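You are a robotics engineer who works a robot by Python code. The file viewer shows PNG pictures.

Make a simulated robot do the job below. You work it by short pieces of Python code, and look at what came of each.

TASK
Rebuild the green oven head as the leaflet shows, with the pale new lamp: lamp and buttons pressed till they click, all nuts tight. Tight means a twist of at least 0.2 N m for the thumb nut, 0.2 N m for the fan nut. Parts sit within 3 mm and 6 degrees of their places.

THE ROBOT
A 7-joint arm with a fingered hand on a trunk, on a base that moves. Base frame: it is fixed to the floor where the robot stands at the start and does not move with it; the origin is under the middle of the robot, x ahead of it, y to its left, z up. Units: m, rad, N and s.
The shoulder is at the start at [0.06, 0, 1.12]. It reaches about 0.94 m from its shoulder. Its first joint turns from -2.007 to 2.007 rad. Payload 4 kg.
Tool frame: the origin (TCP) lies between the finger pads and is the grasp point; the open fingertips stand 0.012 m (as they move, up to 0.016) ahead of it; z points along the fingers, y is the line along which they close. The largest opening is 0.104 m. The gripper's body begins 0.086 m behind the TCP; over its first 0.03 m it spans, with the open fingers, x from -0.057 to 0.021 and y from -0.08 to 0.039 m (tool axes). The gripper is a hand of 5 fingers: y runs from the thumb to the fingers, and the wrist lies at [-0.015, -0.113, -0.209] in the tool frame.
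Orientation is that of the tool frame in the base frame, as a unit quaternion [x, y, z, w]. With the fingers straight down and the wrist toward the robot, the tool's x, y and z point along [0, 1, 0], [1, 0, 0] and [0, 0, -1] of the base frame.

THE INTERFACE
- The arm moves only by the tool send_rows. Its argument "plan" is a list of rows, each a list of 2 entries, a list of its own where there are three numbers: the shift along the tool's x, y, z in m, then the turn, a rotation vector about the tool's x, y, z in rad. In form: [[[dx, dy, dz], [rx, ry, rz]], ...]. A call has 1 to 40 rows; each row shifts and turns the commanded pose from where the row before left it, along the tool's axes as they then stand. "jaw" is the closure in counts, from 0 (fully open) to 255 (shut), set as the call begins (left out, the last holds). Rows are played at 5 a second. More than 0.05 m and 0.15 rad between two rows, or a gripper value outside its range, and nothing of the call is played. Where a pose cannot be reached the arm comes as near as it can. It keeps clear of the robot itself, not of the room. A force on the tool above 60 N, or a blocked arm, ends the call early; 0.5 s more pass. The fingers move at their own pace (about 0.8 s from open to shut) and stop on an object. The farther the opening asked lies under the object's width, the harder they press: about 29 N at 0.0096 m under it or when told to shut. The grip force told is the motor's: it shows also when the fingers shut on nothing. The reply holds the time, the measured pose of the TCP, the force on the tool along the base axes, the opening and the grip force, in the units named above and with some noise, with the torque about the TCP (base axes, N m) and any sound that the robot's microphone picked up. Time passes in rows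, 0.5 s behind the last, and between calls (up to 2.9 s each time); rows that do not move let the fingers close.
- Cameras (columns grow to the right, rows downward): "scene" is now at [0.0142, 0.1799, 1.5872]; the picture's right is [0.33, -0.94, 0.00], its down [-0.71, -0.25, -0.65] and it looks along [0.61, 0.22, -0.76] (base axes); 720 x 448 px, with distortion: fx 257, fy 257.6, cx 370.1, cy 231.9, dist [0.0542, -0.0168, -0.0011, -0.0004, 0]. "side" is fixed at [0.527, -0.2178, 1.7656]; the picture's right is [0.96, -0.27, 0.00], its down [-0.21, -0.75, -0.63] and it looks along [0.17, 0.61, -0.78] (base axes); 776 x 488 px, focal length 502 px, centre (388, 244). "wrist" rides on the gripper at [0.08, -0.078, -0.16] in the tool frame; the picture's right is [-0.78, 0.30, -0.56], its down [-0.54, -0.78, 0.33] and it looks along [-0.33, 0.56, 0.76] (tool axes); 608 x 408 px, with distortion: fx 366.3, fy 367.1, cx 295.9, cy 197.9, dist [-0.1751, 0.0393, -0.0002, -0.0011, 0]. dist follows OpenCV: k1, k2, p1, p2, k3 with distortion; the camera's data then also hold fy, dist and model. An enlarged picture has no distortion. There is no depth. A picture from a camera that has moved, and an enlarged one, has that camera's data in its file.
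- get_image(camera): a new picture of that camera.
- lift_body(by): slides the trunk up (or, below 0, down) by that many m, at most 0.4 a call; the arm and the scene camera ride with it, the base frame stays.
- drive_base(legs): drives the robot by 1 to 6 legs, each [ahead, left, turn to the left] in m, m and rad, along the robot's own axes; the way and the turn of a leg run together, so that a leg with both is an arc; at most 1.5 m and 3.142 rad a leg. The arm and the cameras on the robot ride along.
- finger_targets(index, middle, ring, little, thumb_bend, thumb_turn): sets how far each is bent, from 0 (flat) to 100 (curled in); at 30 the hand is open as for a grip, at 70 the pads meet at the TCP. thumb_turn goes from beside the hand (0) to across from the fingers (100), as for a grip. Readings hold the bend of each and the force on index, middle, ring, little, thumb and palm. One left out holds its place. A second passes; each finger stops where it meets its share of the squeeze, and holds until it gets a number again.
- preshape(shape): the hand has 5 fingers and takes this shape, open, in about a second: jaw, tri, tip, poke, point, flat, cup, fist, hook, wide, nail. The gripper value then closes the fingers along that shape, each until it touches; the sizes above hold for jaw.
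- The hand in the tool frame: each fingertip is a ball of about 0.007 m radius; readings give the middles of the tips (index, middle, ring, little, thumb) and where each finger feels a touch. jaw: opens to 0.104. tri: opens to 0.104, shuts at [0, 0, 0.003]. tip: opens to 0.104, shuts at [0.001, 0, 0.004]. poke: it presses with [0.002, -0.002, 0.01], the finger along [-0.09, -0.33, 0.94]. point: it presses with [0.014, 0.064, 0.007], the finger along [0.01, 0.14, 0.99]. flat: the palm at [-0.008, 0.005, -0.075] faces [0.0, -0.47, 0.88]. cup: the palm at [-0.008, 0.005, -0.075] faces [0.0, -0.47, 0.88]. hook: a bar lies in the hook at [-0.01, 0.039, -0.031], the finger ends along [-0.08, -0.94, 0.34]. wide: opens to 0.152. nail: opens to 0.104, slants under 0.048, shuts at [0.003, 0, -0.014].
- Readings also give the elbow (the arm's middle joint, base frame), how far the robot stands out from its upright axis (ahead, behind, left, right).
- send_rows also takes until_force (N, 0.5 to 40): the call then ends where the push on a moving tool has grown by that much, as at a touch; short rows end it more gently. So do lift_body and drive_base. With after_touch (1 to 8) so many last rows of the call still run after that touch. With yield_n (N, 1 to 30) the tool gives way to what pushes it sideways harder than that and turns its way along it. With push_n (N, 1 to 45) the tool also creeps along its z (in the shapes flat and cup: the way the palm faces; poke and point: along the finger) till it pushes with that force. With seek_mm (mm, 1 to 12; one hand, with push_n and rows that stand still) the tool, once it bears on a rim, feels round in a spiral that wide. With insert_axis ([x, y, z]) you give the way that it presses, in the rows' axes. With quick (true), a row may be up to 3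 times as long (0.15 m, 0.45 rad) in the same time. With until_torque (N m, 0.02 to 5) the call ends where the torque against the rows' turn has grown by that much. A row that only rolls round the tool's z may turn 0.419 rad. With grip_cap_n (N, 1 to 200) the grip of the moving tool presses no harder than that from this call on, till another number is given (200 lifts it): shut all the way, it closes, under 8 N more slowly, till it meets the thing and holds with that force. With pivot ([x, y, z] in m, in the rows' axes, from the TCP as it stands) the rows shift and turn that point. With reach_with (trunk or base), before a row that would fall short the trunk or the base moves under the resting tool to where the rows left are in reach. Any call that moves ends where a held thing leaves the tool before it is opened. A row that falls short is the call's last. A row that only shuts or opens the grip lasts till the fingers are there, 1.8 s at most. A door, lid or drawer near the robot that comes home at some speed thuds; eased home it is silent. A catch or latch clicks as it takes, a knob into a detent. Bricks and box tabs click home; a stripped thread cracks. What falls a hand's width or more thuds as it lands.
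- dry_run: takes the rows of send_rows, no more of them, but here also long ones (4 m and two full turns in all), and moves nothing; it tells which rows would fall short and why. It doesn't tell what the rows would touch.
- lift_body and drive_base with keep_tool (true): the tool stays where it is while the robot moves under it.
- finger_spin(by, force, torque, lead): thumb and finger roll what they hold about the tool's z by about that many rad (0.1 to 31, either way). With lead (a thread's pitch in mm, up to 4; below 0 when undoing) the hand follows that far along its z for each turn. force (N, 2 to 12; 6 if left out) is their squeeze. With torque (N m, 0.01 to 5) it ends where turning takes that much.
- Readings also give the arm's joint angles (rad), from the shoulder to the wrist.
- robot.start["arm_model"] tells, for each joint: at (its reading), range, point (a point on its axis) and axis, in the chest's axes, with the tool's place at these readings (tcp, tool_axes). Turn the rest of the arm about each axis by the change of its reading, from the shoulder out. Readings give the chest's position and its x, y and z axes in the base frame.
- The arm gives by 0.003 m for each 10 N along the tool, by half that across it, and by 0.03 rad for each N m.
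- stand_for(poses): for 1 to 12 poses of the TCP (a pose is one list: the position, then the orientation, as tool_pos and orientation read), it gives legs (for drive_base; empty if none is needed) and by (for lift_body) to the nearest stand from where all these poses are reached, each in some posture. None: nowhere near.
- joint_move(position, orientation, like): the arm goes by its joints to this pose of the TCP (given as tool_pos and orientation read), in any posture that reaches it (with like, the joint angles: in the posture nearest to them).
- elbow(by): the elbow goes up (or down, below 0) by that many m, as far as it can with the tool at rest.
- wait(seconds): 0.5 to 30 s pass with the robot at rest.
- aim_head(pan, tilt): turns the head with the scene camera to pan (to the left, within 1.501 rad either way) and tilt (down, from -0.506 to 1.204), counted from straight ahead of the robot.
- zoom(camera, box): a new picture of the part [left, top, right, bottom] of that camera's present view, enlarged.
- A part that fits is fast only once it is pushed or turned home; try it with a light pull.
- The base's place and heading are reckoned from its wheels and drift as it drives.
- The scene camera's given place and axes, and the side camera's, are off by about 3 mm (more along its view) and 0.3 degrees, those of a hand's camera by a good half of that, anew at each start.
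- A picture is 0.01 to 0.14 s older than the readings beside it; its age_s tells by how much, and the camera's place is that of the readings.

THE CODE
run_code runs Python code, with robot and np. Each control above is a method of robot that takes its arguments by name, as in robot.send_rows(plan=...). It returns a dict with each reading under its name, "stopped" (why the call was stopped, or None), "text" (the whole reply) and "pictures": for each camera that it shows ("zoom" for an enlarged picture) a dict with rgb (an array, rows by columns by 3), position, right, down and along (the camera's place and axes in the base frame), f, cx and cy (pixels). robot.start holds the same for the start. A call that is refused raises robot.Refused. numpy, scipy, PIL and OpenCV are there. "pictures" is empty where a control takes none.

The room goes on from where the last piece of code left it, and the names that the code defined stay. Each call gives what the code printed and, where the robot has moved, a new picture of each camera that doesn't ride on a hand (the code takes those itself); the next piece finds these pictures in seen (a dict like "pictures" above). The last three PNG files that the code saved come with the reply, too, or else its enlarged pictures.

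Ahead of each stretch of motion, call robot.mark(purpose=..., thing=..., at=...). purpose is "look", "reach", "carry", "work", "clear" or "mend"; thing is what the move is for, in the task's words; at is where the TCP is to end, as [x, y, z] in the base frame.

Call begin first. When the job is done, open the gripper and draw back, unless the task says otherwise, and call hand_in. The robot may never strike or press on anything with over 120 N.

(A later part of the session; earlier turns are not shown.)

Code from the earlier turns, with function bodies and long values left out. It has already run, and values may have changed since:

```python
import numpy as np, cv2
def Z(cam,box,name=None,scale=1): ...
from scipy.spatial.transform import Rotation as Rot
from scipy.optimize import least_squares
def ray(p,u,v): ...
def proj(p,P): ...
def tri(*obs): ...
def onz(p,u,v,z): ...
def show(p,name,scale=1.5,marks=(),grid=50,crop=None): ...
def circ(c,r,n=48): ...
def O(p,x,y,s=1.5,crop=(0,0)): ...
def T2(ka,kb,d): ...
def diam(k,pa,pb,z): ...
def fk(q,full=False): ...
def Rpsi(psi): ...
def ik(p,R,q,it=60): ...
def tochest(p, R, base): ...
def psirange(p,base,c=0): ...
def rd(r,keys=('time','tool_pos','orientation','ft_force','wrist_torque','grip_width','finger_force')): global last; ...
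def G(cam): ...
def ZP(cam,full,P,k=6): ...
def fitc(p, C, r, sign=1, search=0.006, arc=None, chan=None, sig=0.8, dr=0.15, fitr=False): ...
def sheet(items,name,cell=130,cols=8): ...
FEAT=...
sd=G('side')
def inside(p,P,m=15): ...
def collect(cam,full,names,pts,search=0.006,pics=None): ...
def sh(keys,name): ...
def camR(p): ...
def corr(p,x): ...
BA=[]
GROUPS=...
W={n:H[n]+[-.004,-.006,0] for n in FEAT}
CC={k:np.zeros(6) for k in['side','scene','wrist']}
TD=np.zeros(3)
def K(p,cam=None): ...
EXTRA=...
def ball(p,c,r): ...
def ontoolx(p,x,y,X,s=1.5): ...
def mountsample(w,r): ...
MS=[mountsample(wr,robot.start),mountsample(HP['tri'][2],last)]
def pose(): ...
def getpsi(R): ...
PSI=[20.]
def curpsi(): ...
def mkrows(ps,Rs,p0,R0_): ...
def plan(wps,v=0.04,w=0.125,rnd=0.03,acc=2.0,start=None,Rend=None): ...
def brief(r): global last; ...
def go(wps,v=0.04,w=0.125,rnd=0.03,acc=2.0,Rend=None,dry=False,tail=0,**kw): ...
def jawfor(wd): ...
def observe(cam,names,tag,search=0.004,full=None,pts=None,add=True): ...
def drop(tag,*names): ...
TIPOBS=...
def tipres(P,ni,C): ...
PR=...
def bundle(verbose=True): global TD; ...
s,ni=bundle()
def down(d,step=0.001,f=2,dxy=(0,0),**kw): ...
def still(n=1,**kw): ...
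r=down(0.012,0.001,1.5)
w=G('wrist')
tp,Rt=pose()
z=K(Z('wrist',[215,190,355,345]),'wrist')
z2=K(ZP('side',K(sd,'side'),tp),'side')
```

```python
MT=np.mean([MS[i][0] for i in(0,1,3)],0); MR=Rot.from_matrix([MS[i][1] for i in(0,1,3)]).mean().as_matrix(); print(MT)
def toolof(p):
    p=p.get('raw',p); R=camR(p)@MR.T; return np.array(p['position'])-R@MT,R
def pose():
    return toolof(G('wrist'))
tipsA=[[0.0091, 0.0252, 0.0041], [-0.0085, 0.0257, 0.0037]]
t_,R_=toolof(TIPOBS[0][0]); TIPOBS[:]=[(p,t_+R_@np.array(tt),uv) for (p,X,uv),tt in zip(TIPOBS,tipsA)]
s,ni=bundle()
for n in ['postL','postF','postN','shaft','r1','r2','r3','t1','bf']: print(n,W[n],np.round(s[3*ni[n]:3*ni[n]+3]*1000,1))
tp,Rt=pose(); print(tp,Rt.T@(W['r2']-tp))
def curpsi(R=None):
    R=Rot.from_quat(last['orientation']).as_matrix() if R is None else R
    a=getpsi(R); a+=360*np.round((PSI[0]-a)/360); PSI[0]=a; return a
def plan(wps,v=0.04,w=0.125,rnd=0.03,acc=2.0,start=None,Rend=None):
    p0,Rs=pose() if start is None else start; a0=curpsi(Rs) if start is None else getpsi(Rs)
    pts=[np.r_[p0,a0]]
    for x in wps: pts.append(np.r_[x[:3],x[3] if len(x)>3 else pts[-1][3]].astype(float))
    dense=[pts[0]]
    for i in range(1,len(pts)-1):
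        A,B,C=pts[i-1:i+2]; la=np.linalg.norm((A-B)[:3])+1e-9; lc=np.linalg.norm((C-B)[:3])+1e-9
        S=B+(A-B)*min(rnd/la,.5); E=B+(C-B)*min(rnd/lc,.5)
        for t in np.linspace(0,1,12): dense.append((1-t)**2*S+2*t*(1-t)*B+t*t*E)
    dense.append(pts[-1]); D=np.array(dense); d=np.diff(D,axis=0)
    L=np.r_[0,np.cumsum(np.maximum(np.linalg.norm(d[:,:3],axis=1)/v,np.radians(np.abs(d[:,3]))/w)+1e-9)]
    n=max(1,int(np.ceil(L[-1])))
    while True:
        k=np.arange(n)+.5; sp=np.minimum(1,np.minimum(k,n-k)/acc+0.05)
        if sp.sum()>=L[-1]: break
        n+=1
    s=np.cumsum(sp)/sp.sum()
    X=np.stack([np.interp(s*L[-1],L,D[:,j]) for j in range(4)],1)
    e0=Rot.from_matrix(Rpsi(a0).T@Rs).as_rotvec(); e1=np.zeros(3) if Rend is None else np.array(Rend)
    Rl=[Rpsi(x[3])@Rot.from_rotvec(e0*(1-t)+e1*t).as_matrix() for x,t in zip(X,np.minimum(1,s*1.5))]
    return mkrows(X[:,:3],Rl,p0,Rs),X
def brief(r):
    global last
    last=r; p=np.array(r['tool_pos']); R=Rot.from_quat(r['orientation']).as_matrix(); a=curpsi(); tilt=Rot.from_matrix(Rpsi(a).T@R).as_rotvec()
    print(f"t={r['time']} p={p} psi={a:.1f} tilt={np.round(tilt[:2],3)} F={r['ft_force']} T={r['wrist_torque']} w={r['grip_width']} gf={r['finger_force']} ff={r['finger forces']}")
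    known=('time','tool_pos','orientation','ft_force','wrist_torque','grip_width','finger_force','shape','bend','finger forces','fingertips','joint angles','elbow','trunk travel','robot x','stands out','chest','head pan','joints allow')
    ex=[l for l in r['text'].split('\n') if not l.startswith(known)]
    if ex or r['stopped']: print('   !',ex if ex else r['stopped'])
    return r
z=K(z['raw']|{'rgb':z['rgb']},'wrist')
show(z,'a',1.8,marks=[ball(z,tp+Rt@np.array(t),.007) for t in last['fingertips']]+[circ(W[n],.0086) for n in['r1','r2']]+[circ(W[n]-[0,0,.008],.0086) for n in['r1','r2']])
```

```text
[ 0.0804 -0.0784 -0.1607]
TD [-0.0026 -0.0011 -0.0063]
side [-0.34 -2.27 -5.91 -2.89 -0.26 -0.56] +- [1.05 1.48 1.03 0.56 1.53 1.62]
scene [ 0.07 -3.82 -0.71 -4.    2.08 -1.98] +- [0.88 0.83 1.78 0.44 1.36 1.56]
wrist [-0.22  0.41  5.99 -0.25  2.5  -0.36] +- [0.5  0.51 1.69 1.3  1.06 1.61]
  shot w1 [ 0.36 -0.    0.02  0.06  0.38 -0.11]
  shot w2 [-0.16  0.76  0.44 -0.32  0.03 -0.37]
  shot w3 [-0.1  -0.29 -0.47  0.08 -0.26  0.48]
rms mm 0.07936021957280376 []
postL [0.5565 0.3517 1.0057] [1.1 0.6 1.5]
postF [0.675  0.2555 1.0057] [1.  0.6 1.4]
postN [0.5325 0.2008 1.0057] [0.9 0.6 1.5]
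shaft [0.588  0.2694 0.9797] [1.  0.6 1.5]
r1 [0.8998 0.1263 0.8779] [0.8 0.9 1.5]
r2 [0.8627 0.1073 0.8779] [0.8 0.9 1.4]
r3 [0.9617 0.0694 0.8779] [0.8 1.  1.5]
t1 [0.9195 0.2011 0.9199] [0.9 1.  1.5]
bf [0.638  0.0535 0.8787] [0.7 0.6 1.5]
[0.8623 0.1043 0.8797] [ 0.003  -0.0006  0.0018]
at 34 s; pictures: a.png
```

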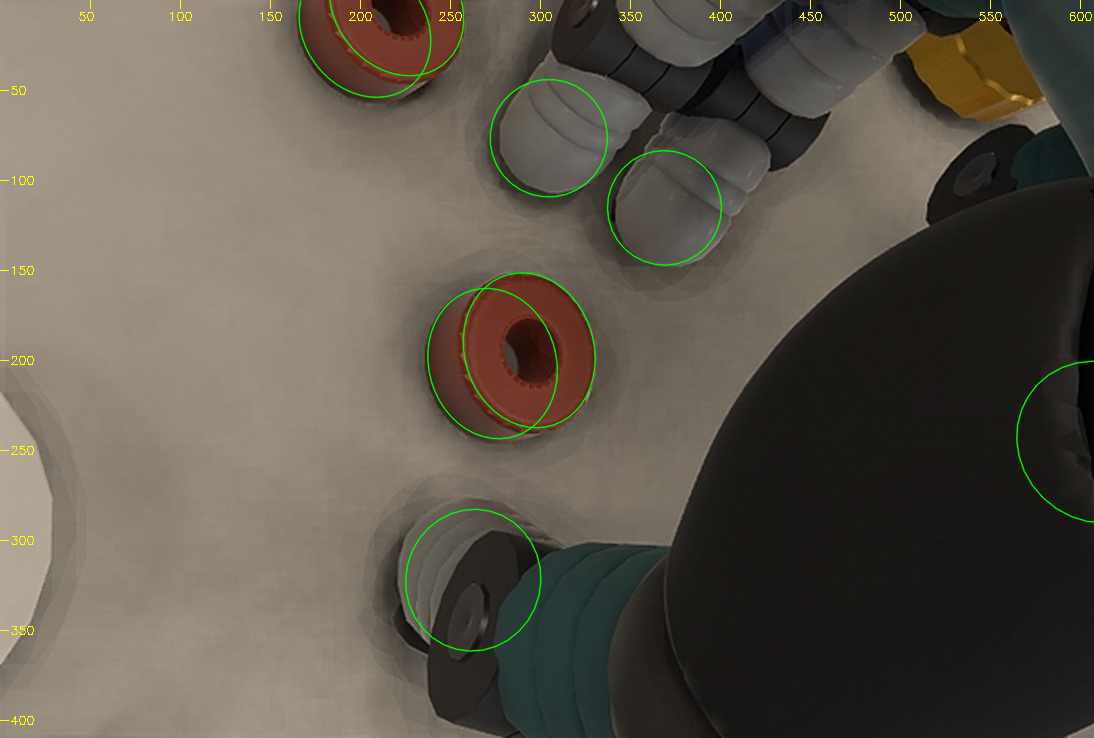

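```python
r=go([[*W['r2'][:2],0.8798,-20]],v=0.01)
r=still(3,jaw=255,grip_cap_n=8)
print(r['fingertips'],r['bend'])
def wz(name='a',marks=(),box=(215,190,355,345),s=1.5):
    z=K(Z('wrist',box),'wrist'); tp,Rt=toolof(z)
    show(z,name,s,marks=[ball(z,tp+Rt@np.array(t),.0065) for t in last['fingertips']]+list(marks)); return z
z=wz('a',[circ(W['r2'],.0086)])
```

```text
t=34.8 p=[0.8619 0.1069 0.88  ] psi=-20.0 tilt=[-0.008 -0.003] F=[-0.1, -0.3, 1.7] T=[0.06, 0.06, 0.02] w=0.0374 gf=0.0 ff=[0.0, 0.0, 0.0, 0.1, 1.6, 0.0]
   ! ['touch: [-, -, -, -, [0.0038, -0.0291, 0.0122]]']
t=37.0 p=[0.8617 0.1072 0.8802] psi=-20.0 tilt=[-0.006 -0.002] F=[0.5, -0.5, 1.9] T=[-0.02, 0.02, 0.05] w=0.0086 gf=7.3 ff=[3.7, 4.7, 0.0, 0.0, 10.6, 0.1]
   ! ['mean force: [-0.65, 0.33, 2.49]', 'touch: [[0.0051, 0.0068, 0.0043], [-0.0065, 0.0078, 0.0038], -, -, [0.001, -0.0088, 0.0045]]']
[[0.0088, 0.0112, 0.0034], [-0.0086, 0.0118, 0.0041], [-0.0247, -0.0069, -0.0614], [-0.0354, -0.0075, -0.0678], [0.0003, -0.012, 0.0028]] [67.0, 67.0, 99.0, 100.0, 67.0, 100.0]
at 37 s; pictures: scene, side, a.png
```

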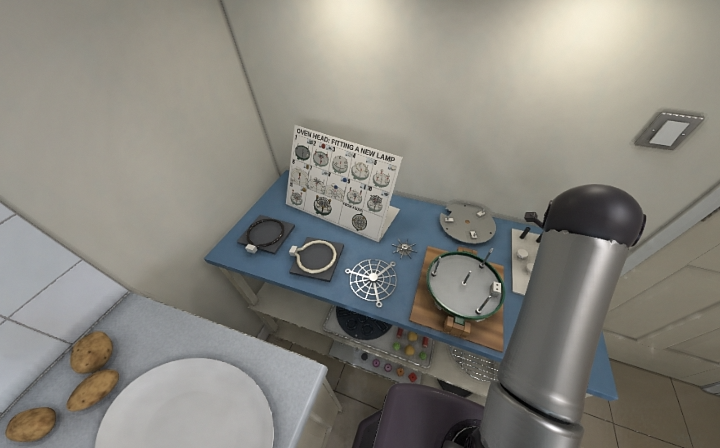

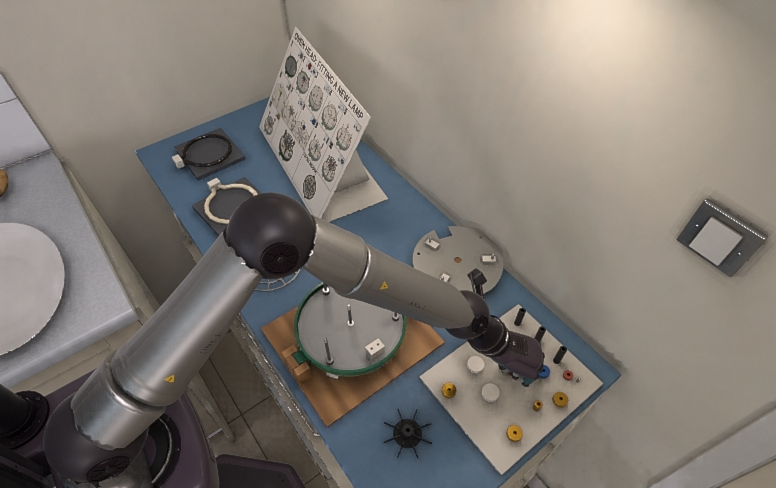

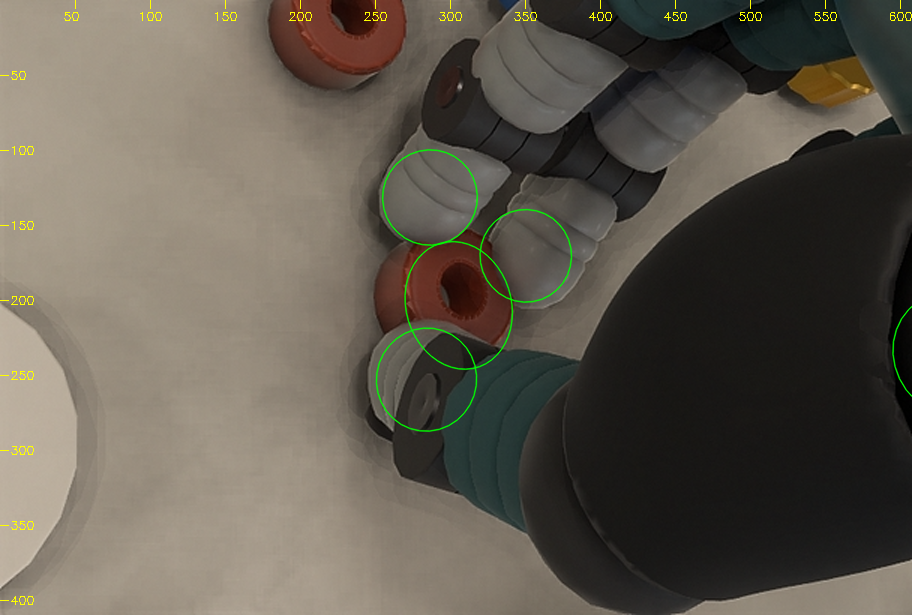

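```python
robot.mark(purpose='carry',thing='red spacer',at=[0.675,0.256,0.945])
tp,_=pose(); P=W['postF']
r=go([[tp[0],tp[1],0.99,-20],[0.74,0.205,1.06,-5],[P[0],P[1],1.06,0],[P[0],P[1],P[2]+0.032,0]],rnd=0.05)
print(r['fingertips'])
z=wz('a',[circ(W['postF'],.002)])
w=G('wrist'); show(K(w,'wrist'),'b',1.6,marks=[circ(W[n],FEAT[n][0]) for n in W])
```

```text
t=39.7 p=[0.6748 0.2554 1.0378] psi=-0.2 tilt=[ 0.001 -0.004] F=[0.6, -0.7, -0.3] T=[0.02, -0.02, 0.0] w=0.0079 gf=8.0 ff=[3.4, 4.3, 0.0, 0.1, 7.1, 0.0]
   ! ['touch: [[0.0053, 0.0077, 0.0045], [-0.0052, 0.0072, 0.0026], -, -, [-0.0002, -0.0069, 0.0034]]']
[[0.0088, 0.0112, 0.0034], [-0.0088, 0.011, 0.004], [-0.0246, -0.0052, -0.0651], [-0.0371, -0.0052, -0.0711], [0.0006, -0.0123, 0.0029]]
at 40 s; pictures: scene, side, a.png, b.png
```

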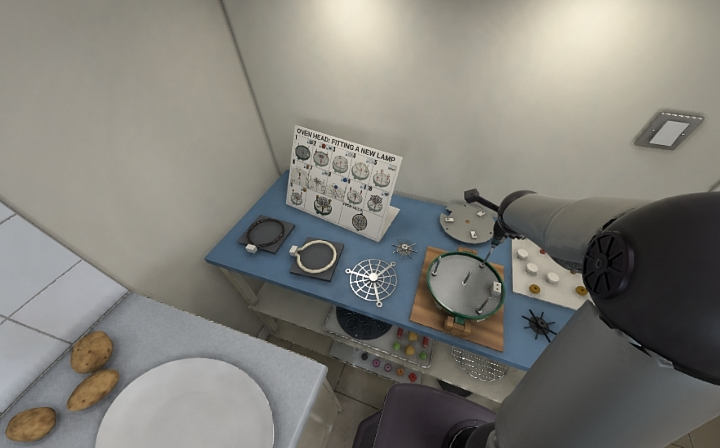

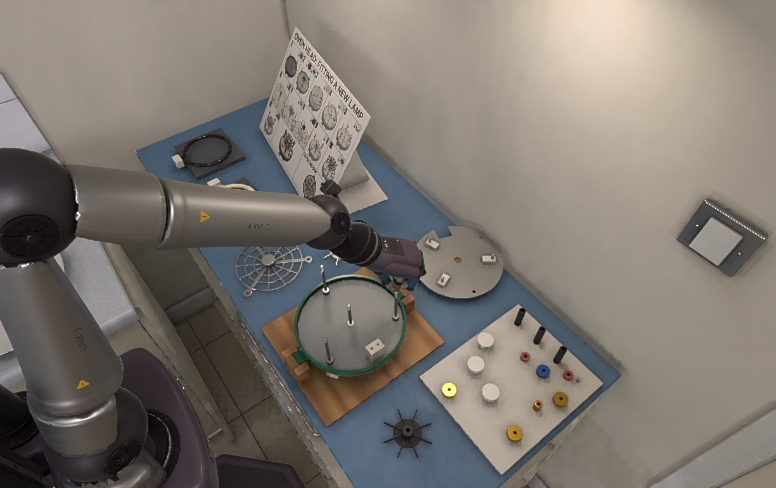

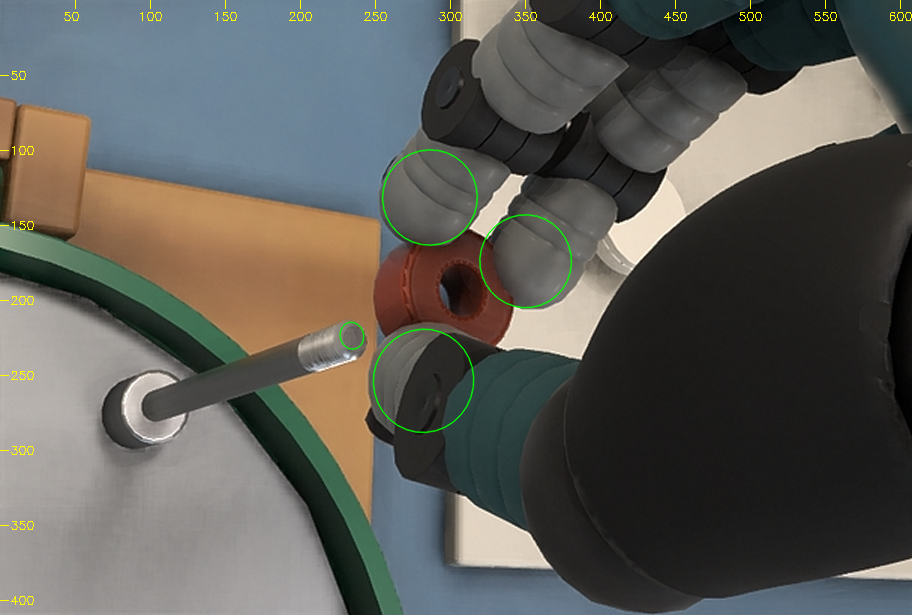

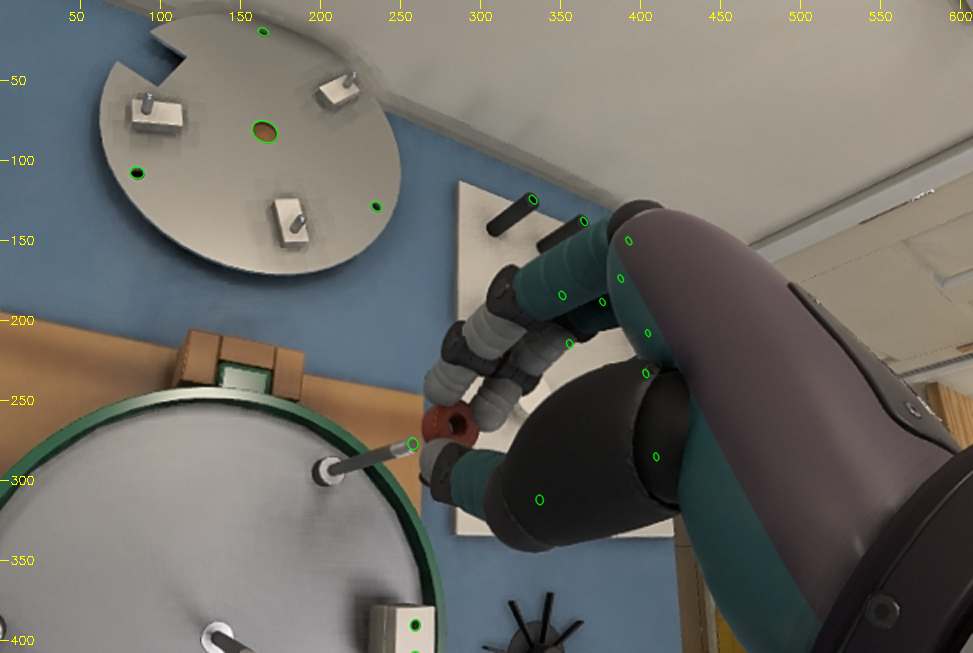

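```python
o=observe('wrist',['postF','h1','pc','ph1','ph2','ph3','t1'],'w4',0.002,w)
s,ni=bundle()
for n in ['postL','postF','postN','shaft','r1','r3']: print(n,W[n],np.round(s[3*ni[n]:3*ni[n]+3]*1000,1))
def cyl(c,r,h,ax=None):
    return [circ(c,r),circ(np.array(c)-[0,0,h],r)]
def held(zt,rh,ro,h,search=0.003,xy=(0,0),arc=None,name='a'):
    tp,Rt=pose(); c0=tp+Rt@np.array([xy[0],xy[1],zt])
    z=K(ZP('wrist',K(G('wrist'),'wrist'),c0,4 if ro>0.01 else 5))
    c,s,rr=fitc(z,c0,rh,1,search,fitr=True,arc=arc)
    loc=Rt.T@(c-tp); print('held top in tool',np.round(loc*1000,2),'r',round(rr*1000,2),round(s,1))
    show(z,name,1.3,marks=cyl(c,ro,h)+[circ(c,rr)],grid=0)
    return c,loc
def look(c,marks,cams=('side','scene'),names='bc',s=3,half=110,k=6):
    out=[]
    for cam,n in zip(cams,names):
        p=K(ZP(cam,K(G(cam),cam),c,k)); u,v=proj(p,c); out.append(p)
        show(p,n,s,marks=marks,crop=(u-half*1.3,v-half,u+half*1.3,v+half),grid=25)
    return out
c,loc=held(0.002,.0036,.0086,.008)
pp=look(c,cyl(c,.0086,.008)+[circ(W['postF'],.002)])
```

```text
postF [-2.11 -0.03] 2.04 2.7 | h1 [-0.16 -0.72] 2.52 7.4 | pc [-0.65 -0.94] 8.42 6.3 | ph1 [-0.48 -0.99] 3.91 6.5 | ph2 [-1.77 -0.77] 2.95 5.2 | ph3 [-1.76 -1.5 ] 2.98 3.8 | t1 [-0.86 -0.57] 3.51 3.8 | 
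TD [-0.0024 -0.0014 -0.0063]
side [-1.07 -2.62 -5.95 -2.96 -0.3  -1.45] +- [1.01 1.46 1.01 0.55 1.44 1.54]
scene [ 0.1  -3.51 -1.31 -3.97  1.53 -2.81] +- [0.85 0.82 1.72 0.43 1.27 1.48]
wrist [-0.09  0.49  5.31  0.71  1.6  -0.75] +- [0.5  0.5  1.66 1.21 1.   1.53]
  shot w1 [ 0.22  0.21  0.19 -0.2   1.01 -0.32]
  shot w2 [-0.15  0.89  0.59 -0.4   0.05 -0.47]
  shot w3 [-0.13 -0.18 -0.3  -0.01 -0.28  0.44]
  shot w4 [ 0.1  -0.41 -0.38  0.51 -0.48  0.31]
rms mm 0.17216192461742647 [('w4', 'postF', np.float64(1.32)), ('w4', 'ph2', np.float64(0.43))]
postL [0.556  0.3516 1.0059] [1.1 0.6 1.4]
postF [0.6745 0.2555 1.006 ] [0.9 0.6 1.4]
postN [0.5321 0.2008 1.006 ] [0.8 0.6 1.4]
shaft [0.5876 0.2693 0.9799] [0.9 0.6 1.4]
r1 [0.8996 0.1266 0.8781] [0.8 0.9 1.4]
r3 [0.9615 0.0698 0.8781] [0.8 1.  1.4]
held top in tool [-0.44  1.43  2.  ] r 3.42 2.0
at 40 s; pictures: a.png, b.png, c.png
```

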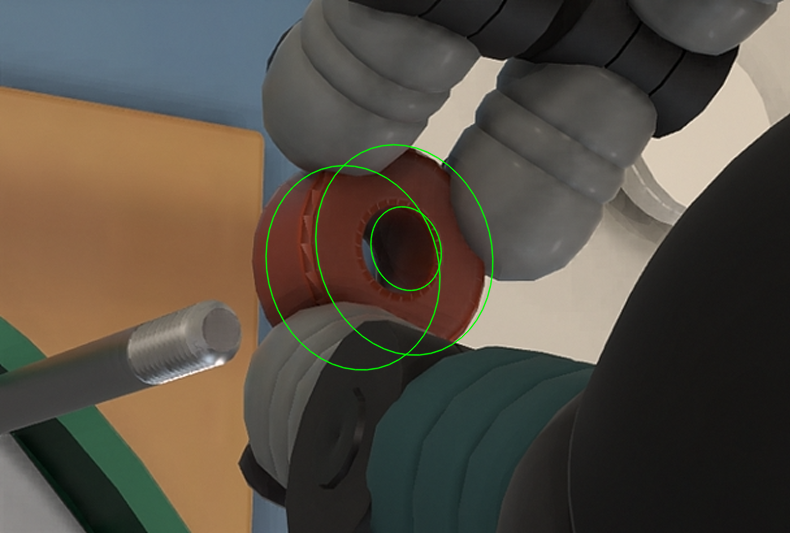

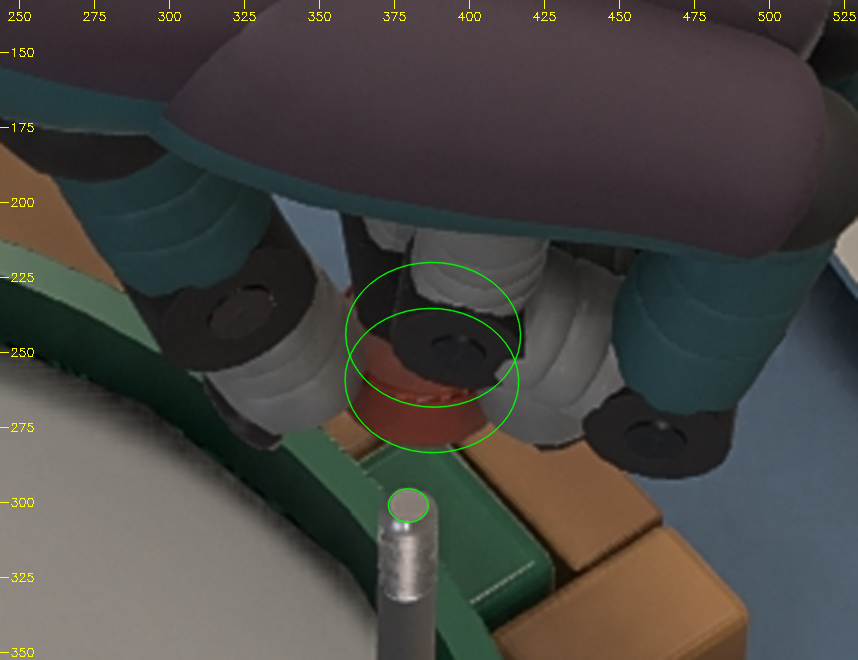

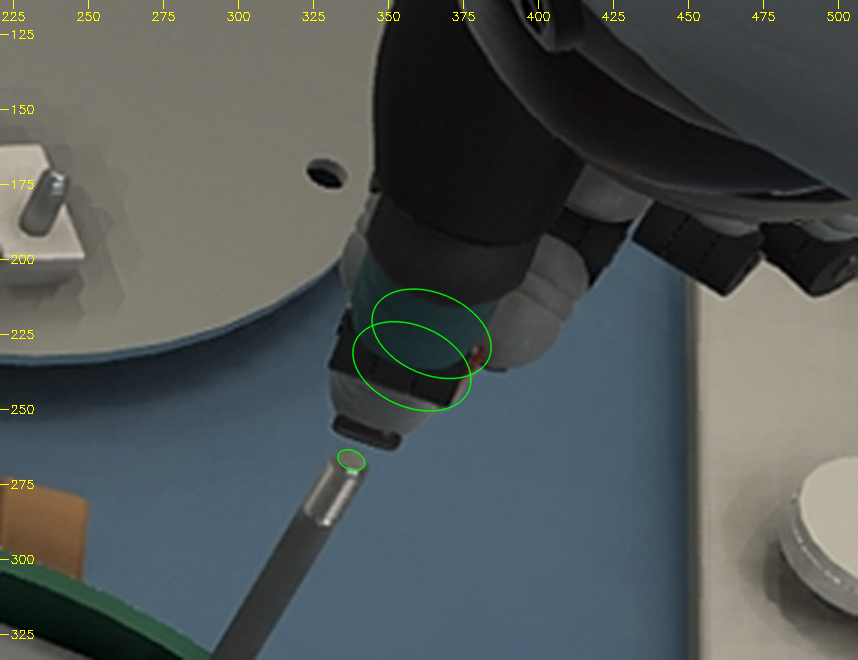

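```python
drop('w4','postF','ph2','ph3')
o=observe('wrist',['postF'],'w4',0.0008,w)
s,ni=bundle(False); print(W['postF'])
def over(P,loc,psi,z):
    q=np.array([P[0],P[1],0])-Rpsi(psi)@np.array([loc[0],loc[1],0]); return [q[0],q[1],z,psi]
loc=np.array([0.0003,0.0011]); P=W['postF']
r=go([over(P,loc,0,P[2]+0.014)],v=0.015)
tp,Rt=pose(); err=P[:2]-(tp+Rt@np.r_[loc,0.008])[:2]; print('err',err*1000)
z=wz('a',[circ(W['postF'],.002)],box=(230,220,335,310))
```

```text
postF [-0.24 -0.73] 2.28 2.8 | 
[0.6742 0.2555 1.0066]
t=40.8 p=[0.6737 0.2549 1.0193] psi=0.0 tilt=[ 0.001 -0.004] F=[0.6, 0.4, 0.1] T=[0.01, 0.0, -0.01] w=0.0079 gf=8.3 ff=[3.5, 4.4, 0.0, 0.0, 7.2, 0.0]
   ! ['touch: [[0.0048, 0.0068, 0.0042], [-0.0052, 0.0069, 0.0023], -, -, [-0.0003, -0.0069, 0.0036]]']
err [0.8093 0.0002]
at 41 s; pictures: scene, side, obs_wrist.png, a.png
```

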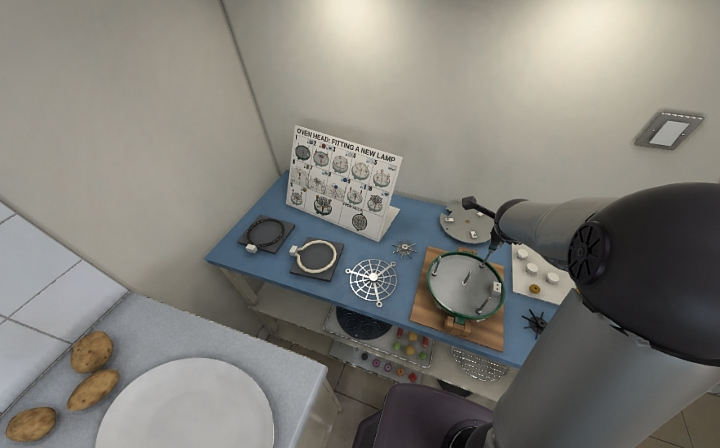

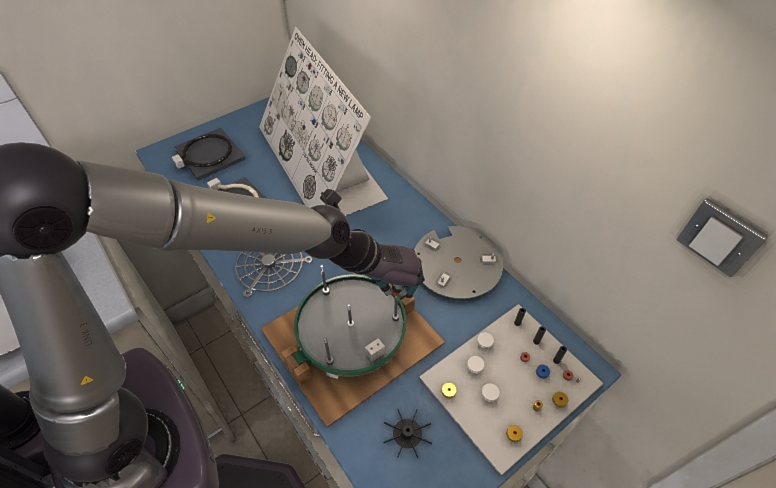

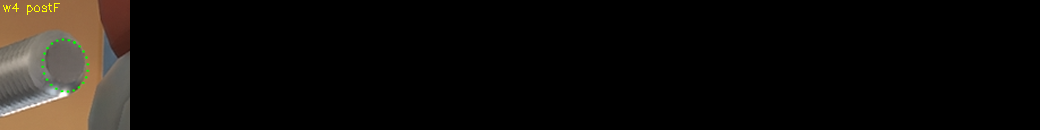

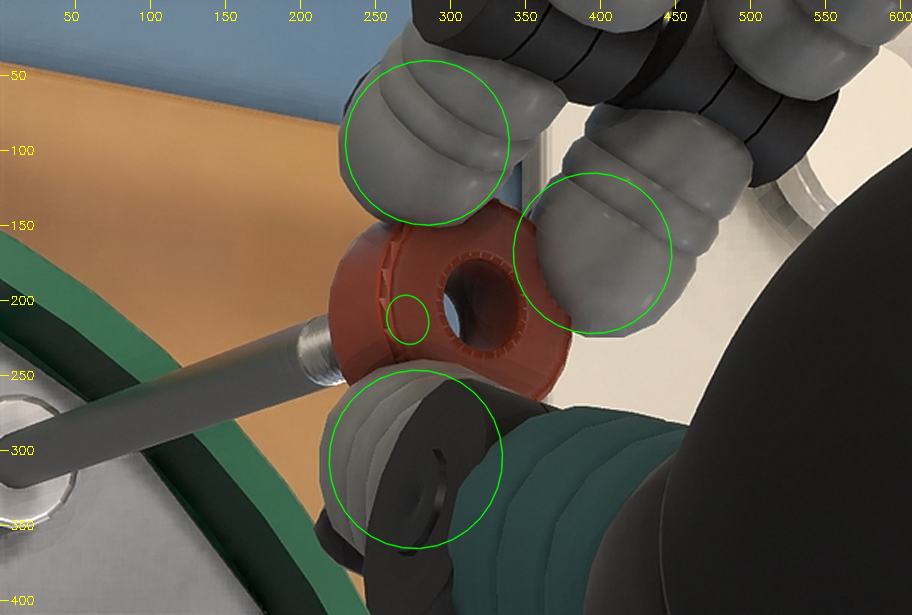

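```python
drop('w4','postF'); s,ni=bundle(False); P=W['postF']; print(P)
def ease(P,loc,d,step=0.0015,f=3,zl=0.008,**kw):
    tp,Rt=pose(); err=P[:2]-(tp+Rt@np.r_[loc[:2],zl])[:2]; print('err',np.round(err*1000,2))
    n=int(np.ceil(d/step)); rows=[]
    for i in range(n):
        e=err/2 if i<2 else err*0
        rows.append([(Rt.T@np.r_[e,-d/n*(0.5 if i<2 else 1)]).round(6).tolist(),[0,0,0]])
    return brief(robot.send_rows(plan=rows,until_force=f,**kw))
r=ease(P,loc,0.016)
if not r['stopped']:
    r=down(r['tool_pos'][2]-0.952,0.005,4)
z=wz('a',[circ(W['postF'],.002)])
tp,Rt=pose(); pp=look(tp,[])
```

```text
[0.6746 0.2554 1.0062]
err [ 1.2  -0.12]
t=43.4 p=[0.6721 0.2548 1.0043] psi=0.0 tilt=[ 0.001 -0.004] F=[0.3, 0.2, -0.4] T=[0.0, -0.01, -0.02] w=0.0094 gf=7.9 ff=[4.3, 5.4, 0.0, 0.0, 7.3, 0.0]
   ! ['touch: [[0.0058, 0.0066, 0.004], [-0.0058, 0.0079, 0.0053], -, -, [-0.0012, -0.007, 0.0031]]']
t=46.2 p=[0.6741 0.2565 0.9507] psi=0.0 tilt=[ 0.001 -0.004] F=[-0.5, 0.6, -1.3] T=[0.01, -0.01, -0.01] w=0.0088 gf=7.7 ff=[4.6, 4.7, 0.0, 0.0, 7.2, 0.0]
   ! ['touch: [[0.0045, 0.007, 0.0039], [-0.0054, 0.0083, 0.004], -, -, [0.0003, -0.0072, 0.0026]]']
at 46 s; pictures: scene, side, a.png, b.png, c.png
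```

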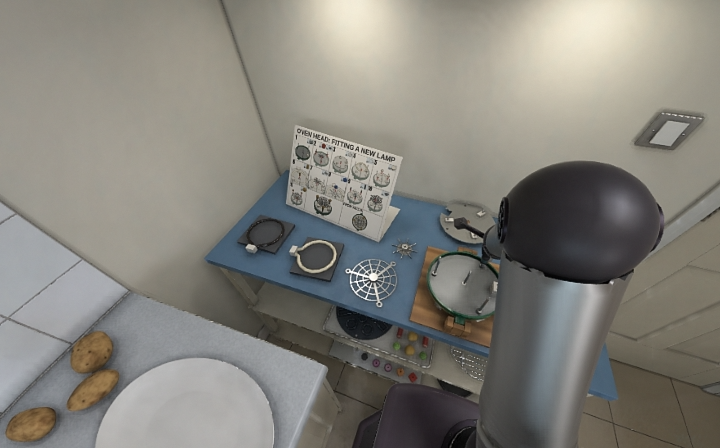

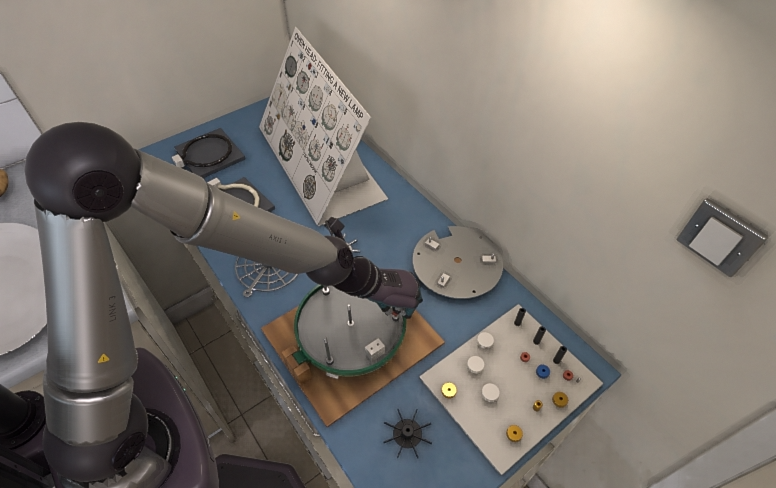

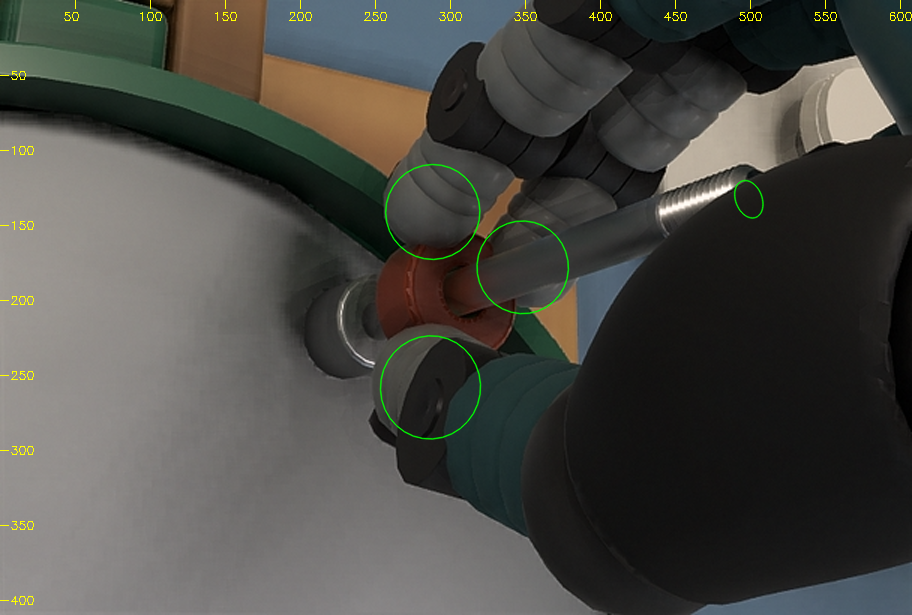

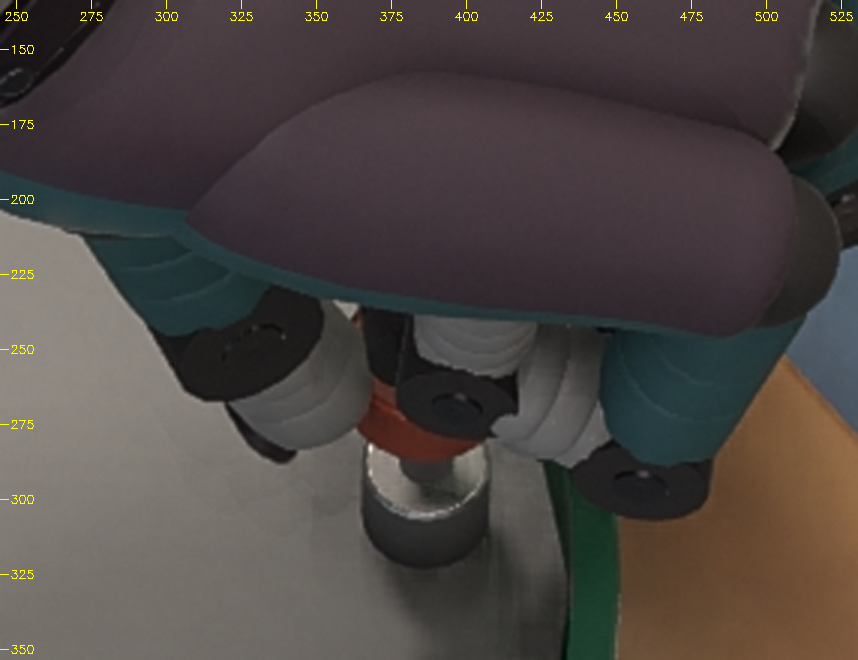

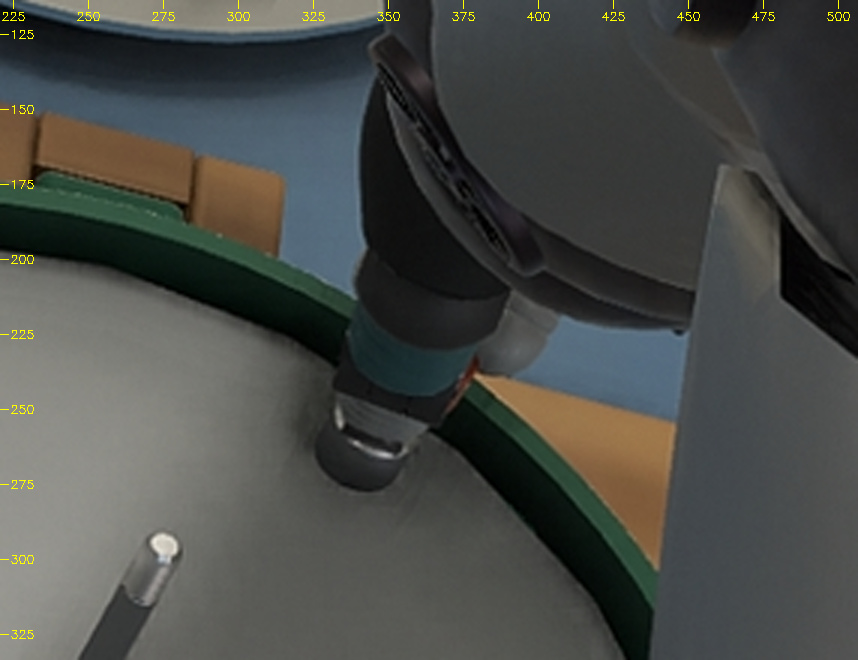

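```python
r=down(0.009,0.003,4)
robot.mark(purpose='clear',thing='red spacer',at=[0.674,0.255,1.04])
r=still(1,jaw=jawfor(0.032))
P=W['postF']
r=go([[P[0],P[1],1.045,0]],v=0.03)
z=wz('a',[circ(W['postF'],.002)])
pp=look(P-[0,0,.06],[])
```

```text
t=47.2 p=[0.6739 0.2557 0.9425] psi=0.0 tilt=[ 0.001 -0.004] F=[0.4, -0.8, 0.3] T=[0.01, -0.01, 0.02] w=0.009 gf=8.5 ff=[4.3, 5.5, 0.0, 0.0, 7.5, 0.1]
   ! ['touch: [[0.0051, 0.0074, 0.0035], [-0.0062, 0.0067, 0.0038], -, -, [0.0001, -0.0066, 0.0028]]']
t=48.9 p=[0.674  0.2557 0.9425] psi=0.0 tilt=[ 0.001 -0.004] F=[0.3, 0.2, 0.2] T=[-0.02, -0.05, 0.02] w=0.0313 gf=0.1 ff=[0.0, 0.1, 0.1, 0.0, 0.1, 0.0]
   ! ['mean force: [-0.1, -0.2, 0.11]']
t=50.7 p=[0.6739 0.2558 1.044 ] psi=0.2 tilt=[0.001 0.004] F=[-0.4, 0.6, -0.2] T=[0.01, 0.04, 0.02] w=0.0313 gf=0.0 ff=[0.0, 0.1, 0.0, 0.0, 0.1, 0.0]
at 51 s; pictures: scene, side, a.png, b.png, c.png
```

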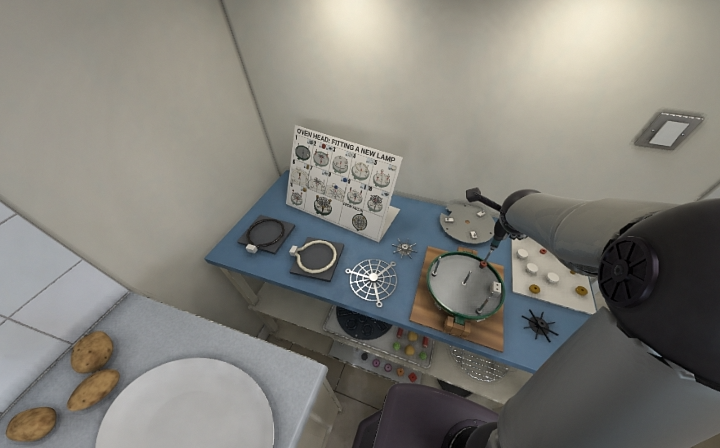

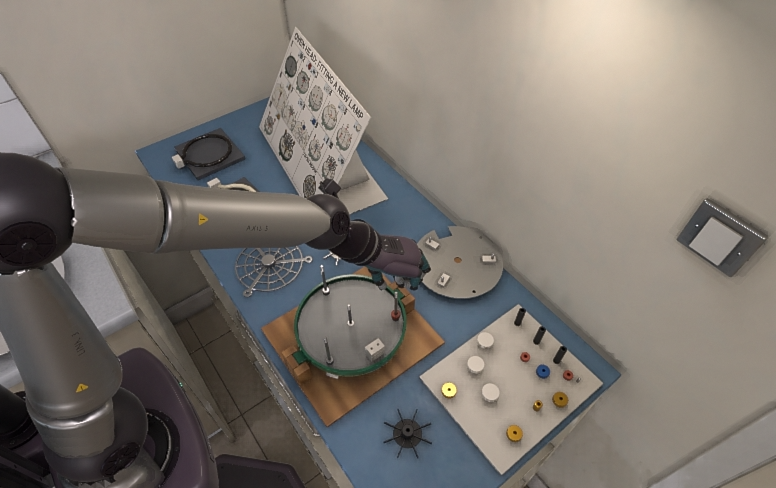

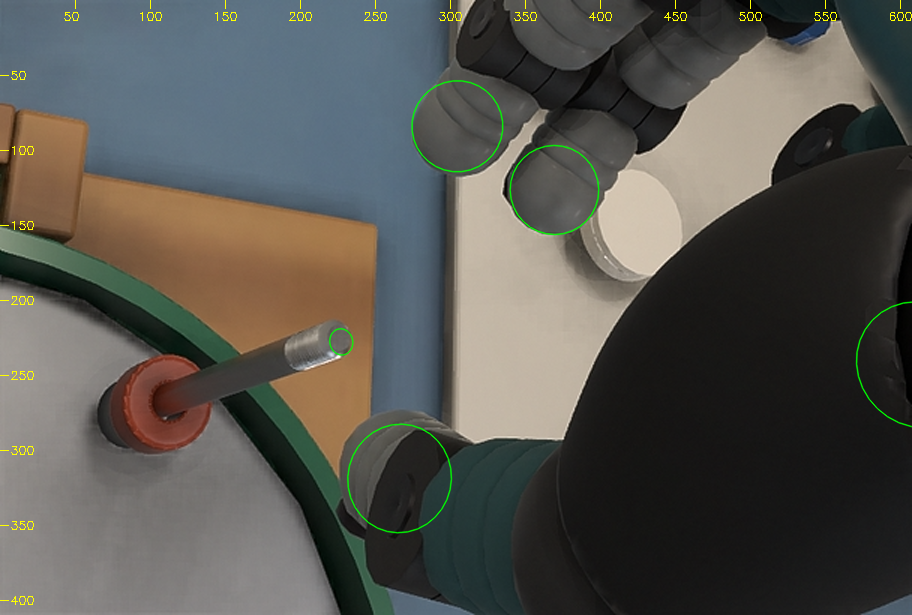

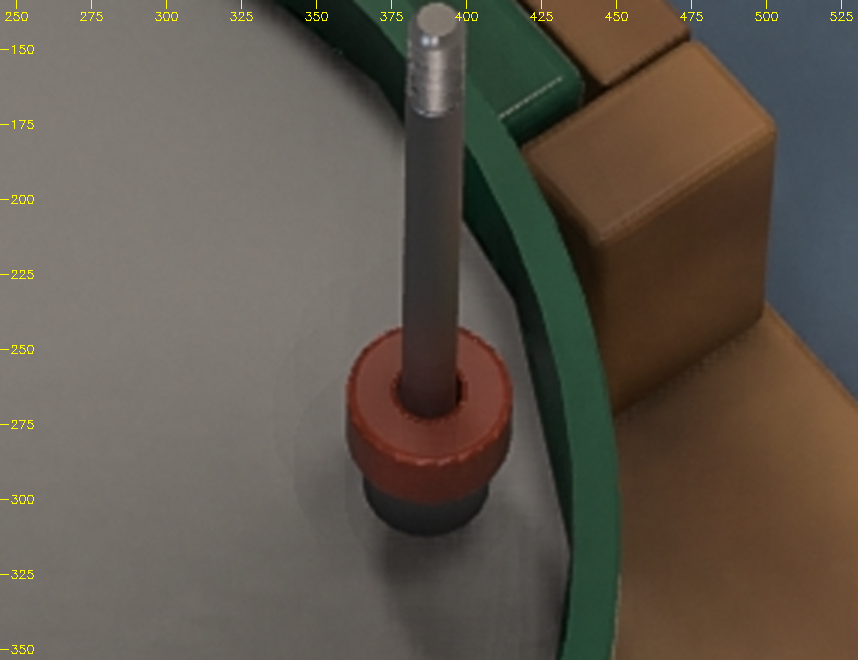

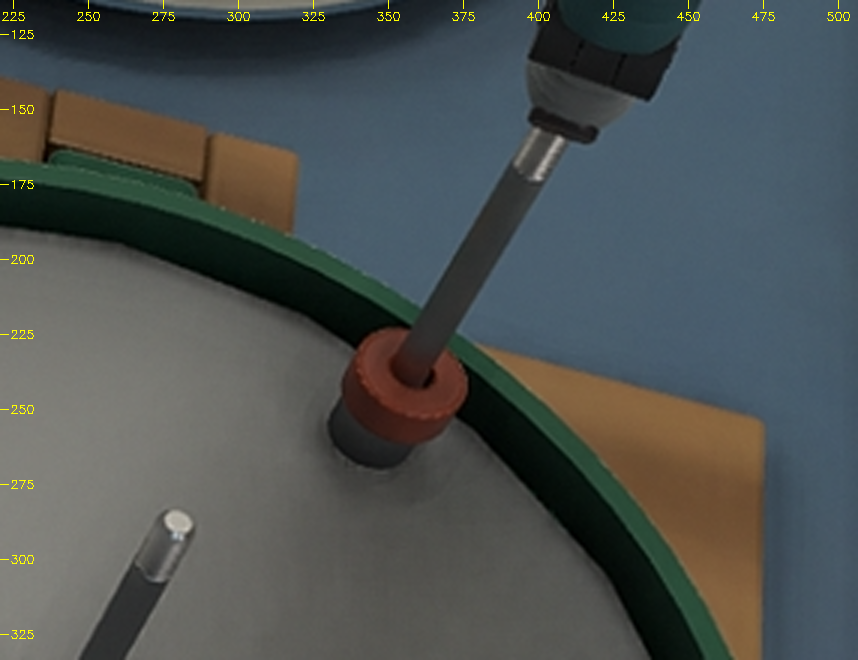

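```python
tp,Rt=pose()
def toolgrid(x):
    L=[]
    for y in np.arange(-.06,.061,.02): L.append(tp+np.array([[x,y,-.08],[x,y,.01]])@Rt.T)
    for zz in np.arange(-.08,.011,.02): L.append(tp+np.array([[x,-.06,zz],[x,.06,zz]])@Rt.T)
    return L
a=K(ZP('side',K(G('side'),'side'),tp+[0,0,.03]),'side'); show(a,'a',1.6)
b=K(ZP('scene',K(G('scene'),'scene'),tp+[0,0,.03]),'scene'); show(b,'b',1.6)
c=K(Z('wrist',[250,100,450,350]),'wrist'); show(c,'c',1.8)
print(last['fingertips'],last['bend'])
```

```text
[[0.0086, 0.0235, 0.0039], [-0.0093, 0.0231, 0.0033], [-0.0247, -0.0074, -0.0567], [-0.0356, -0.0083, -0.0619], [-0.001, -0.025, 0.0032]] [58.0, 58.0, 95.0, 96.0, 59.0, 100.0]
at 51 s; pictures: a.png, b.png, c.png
```

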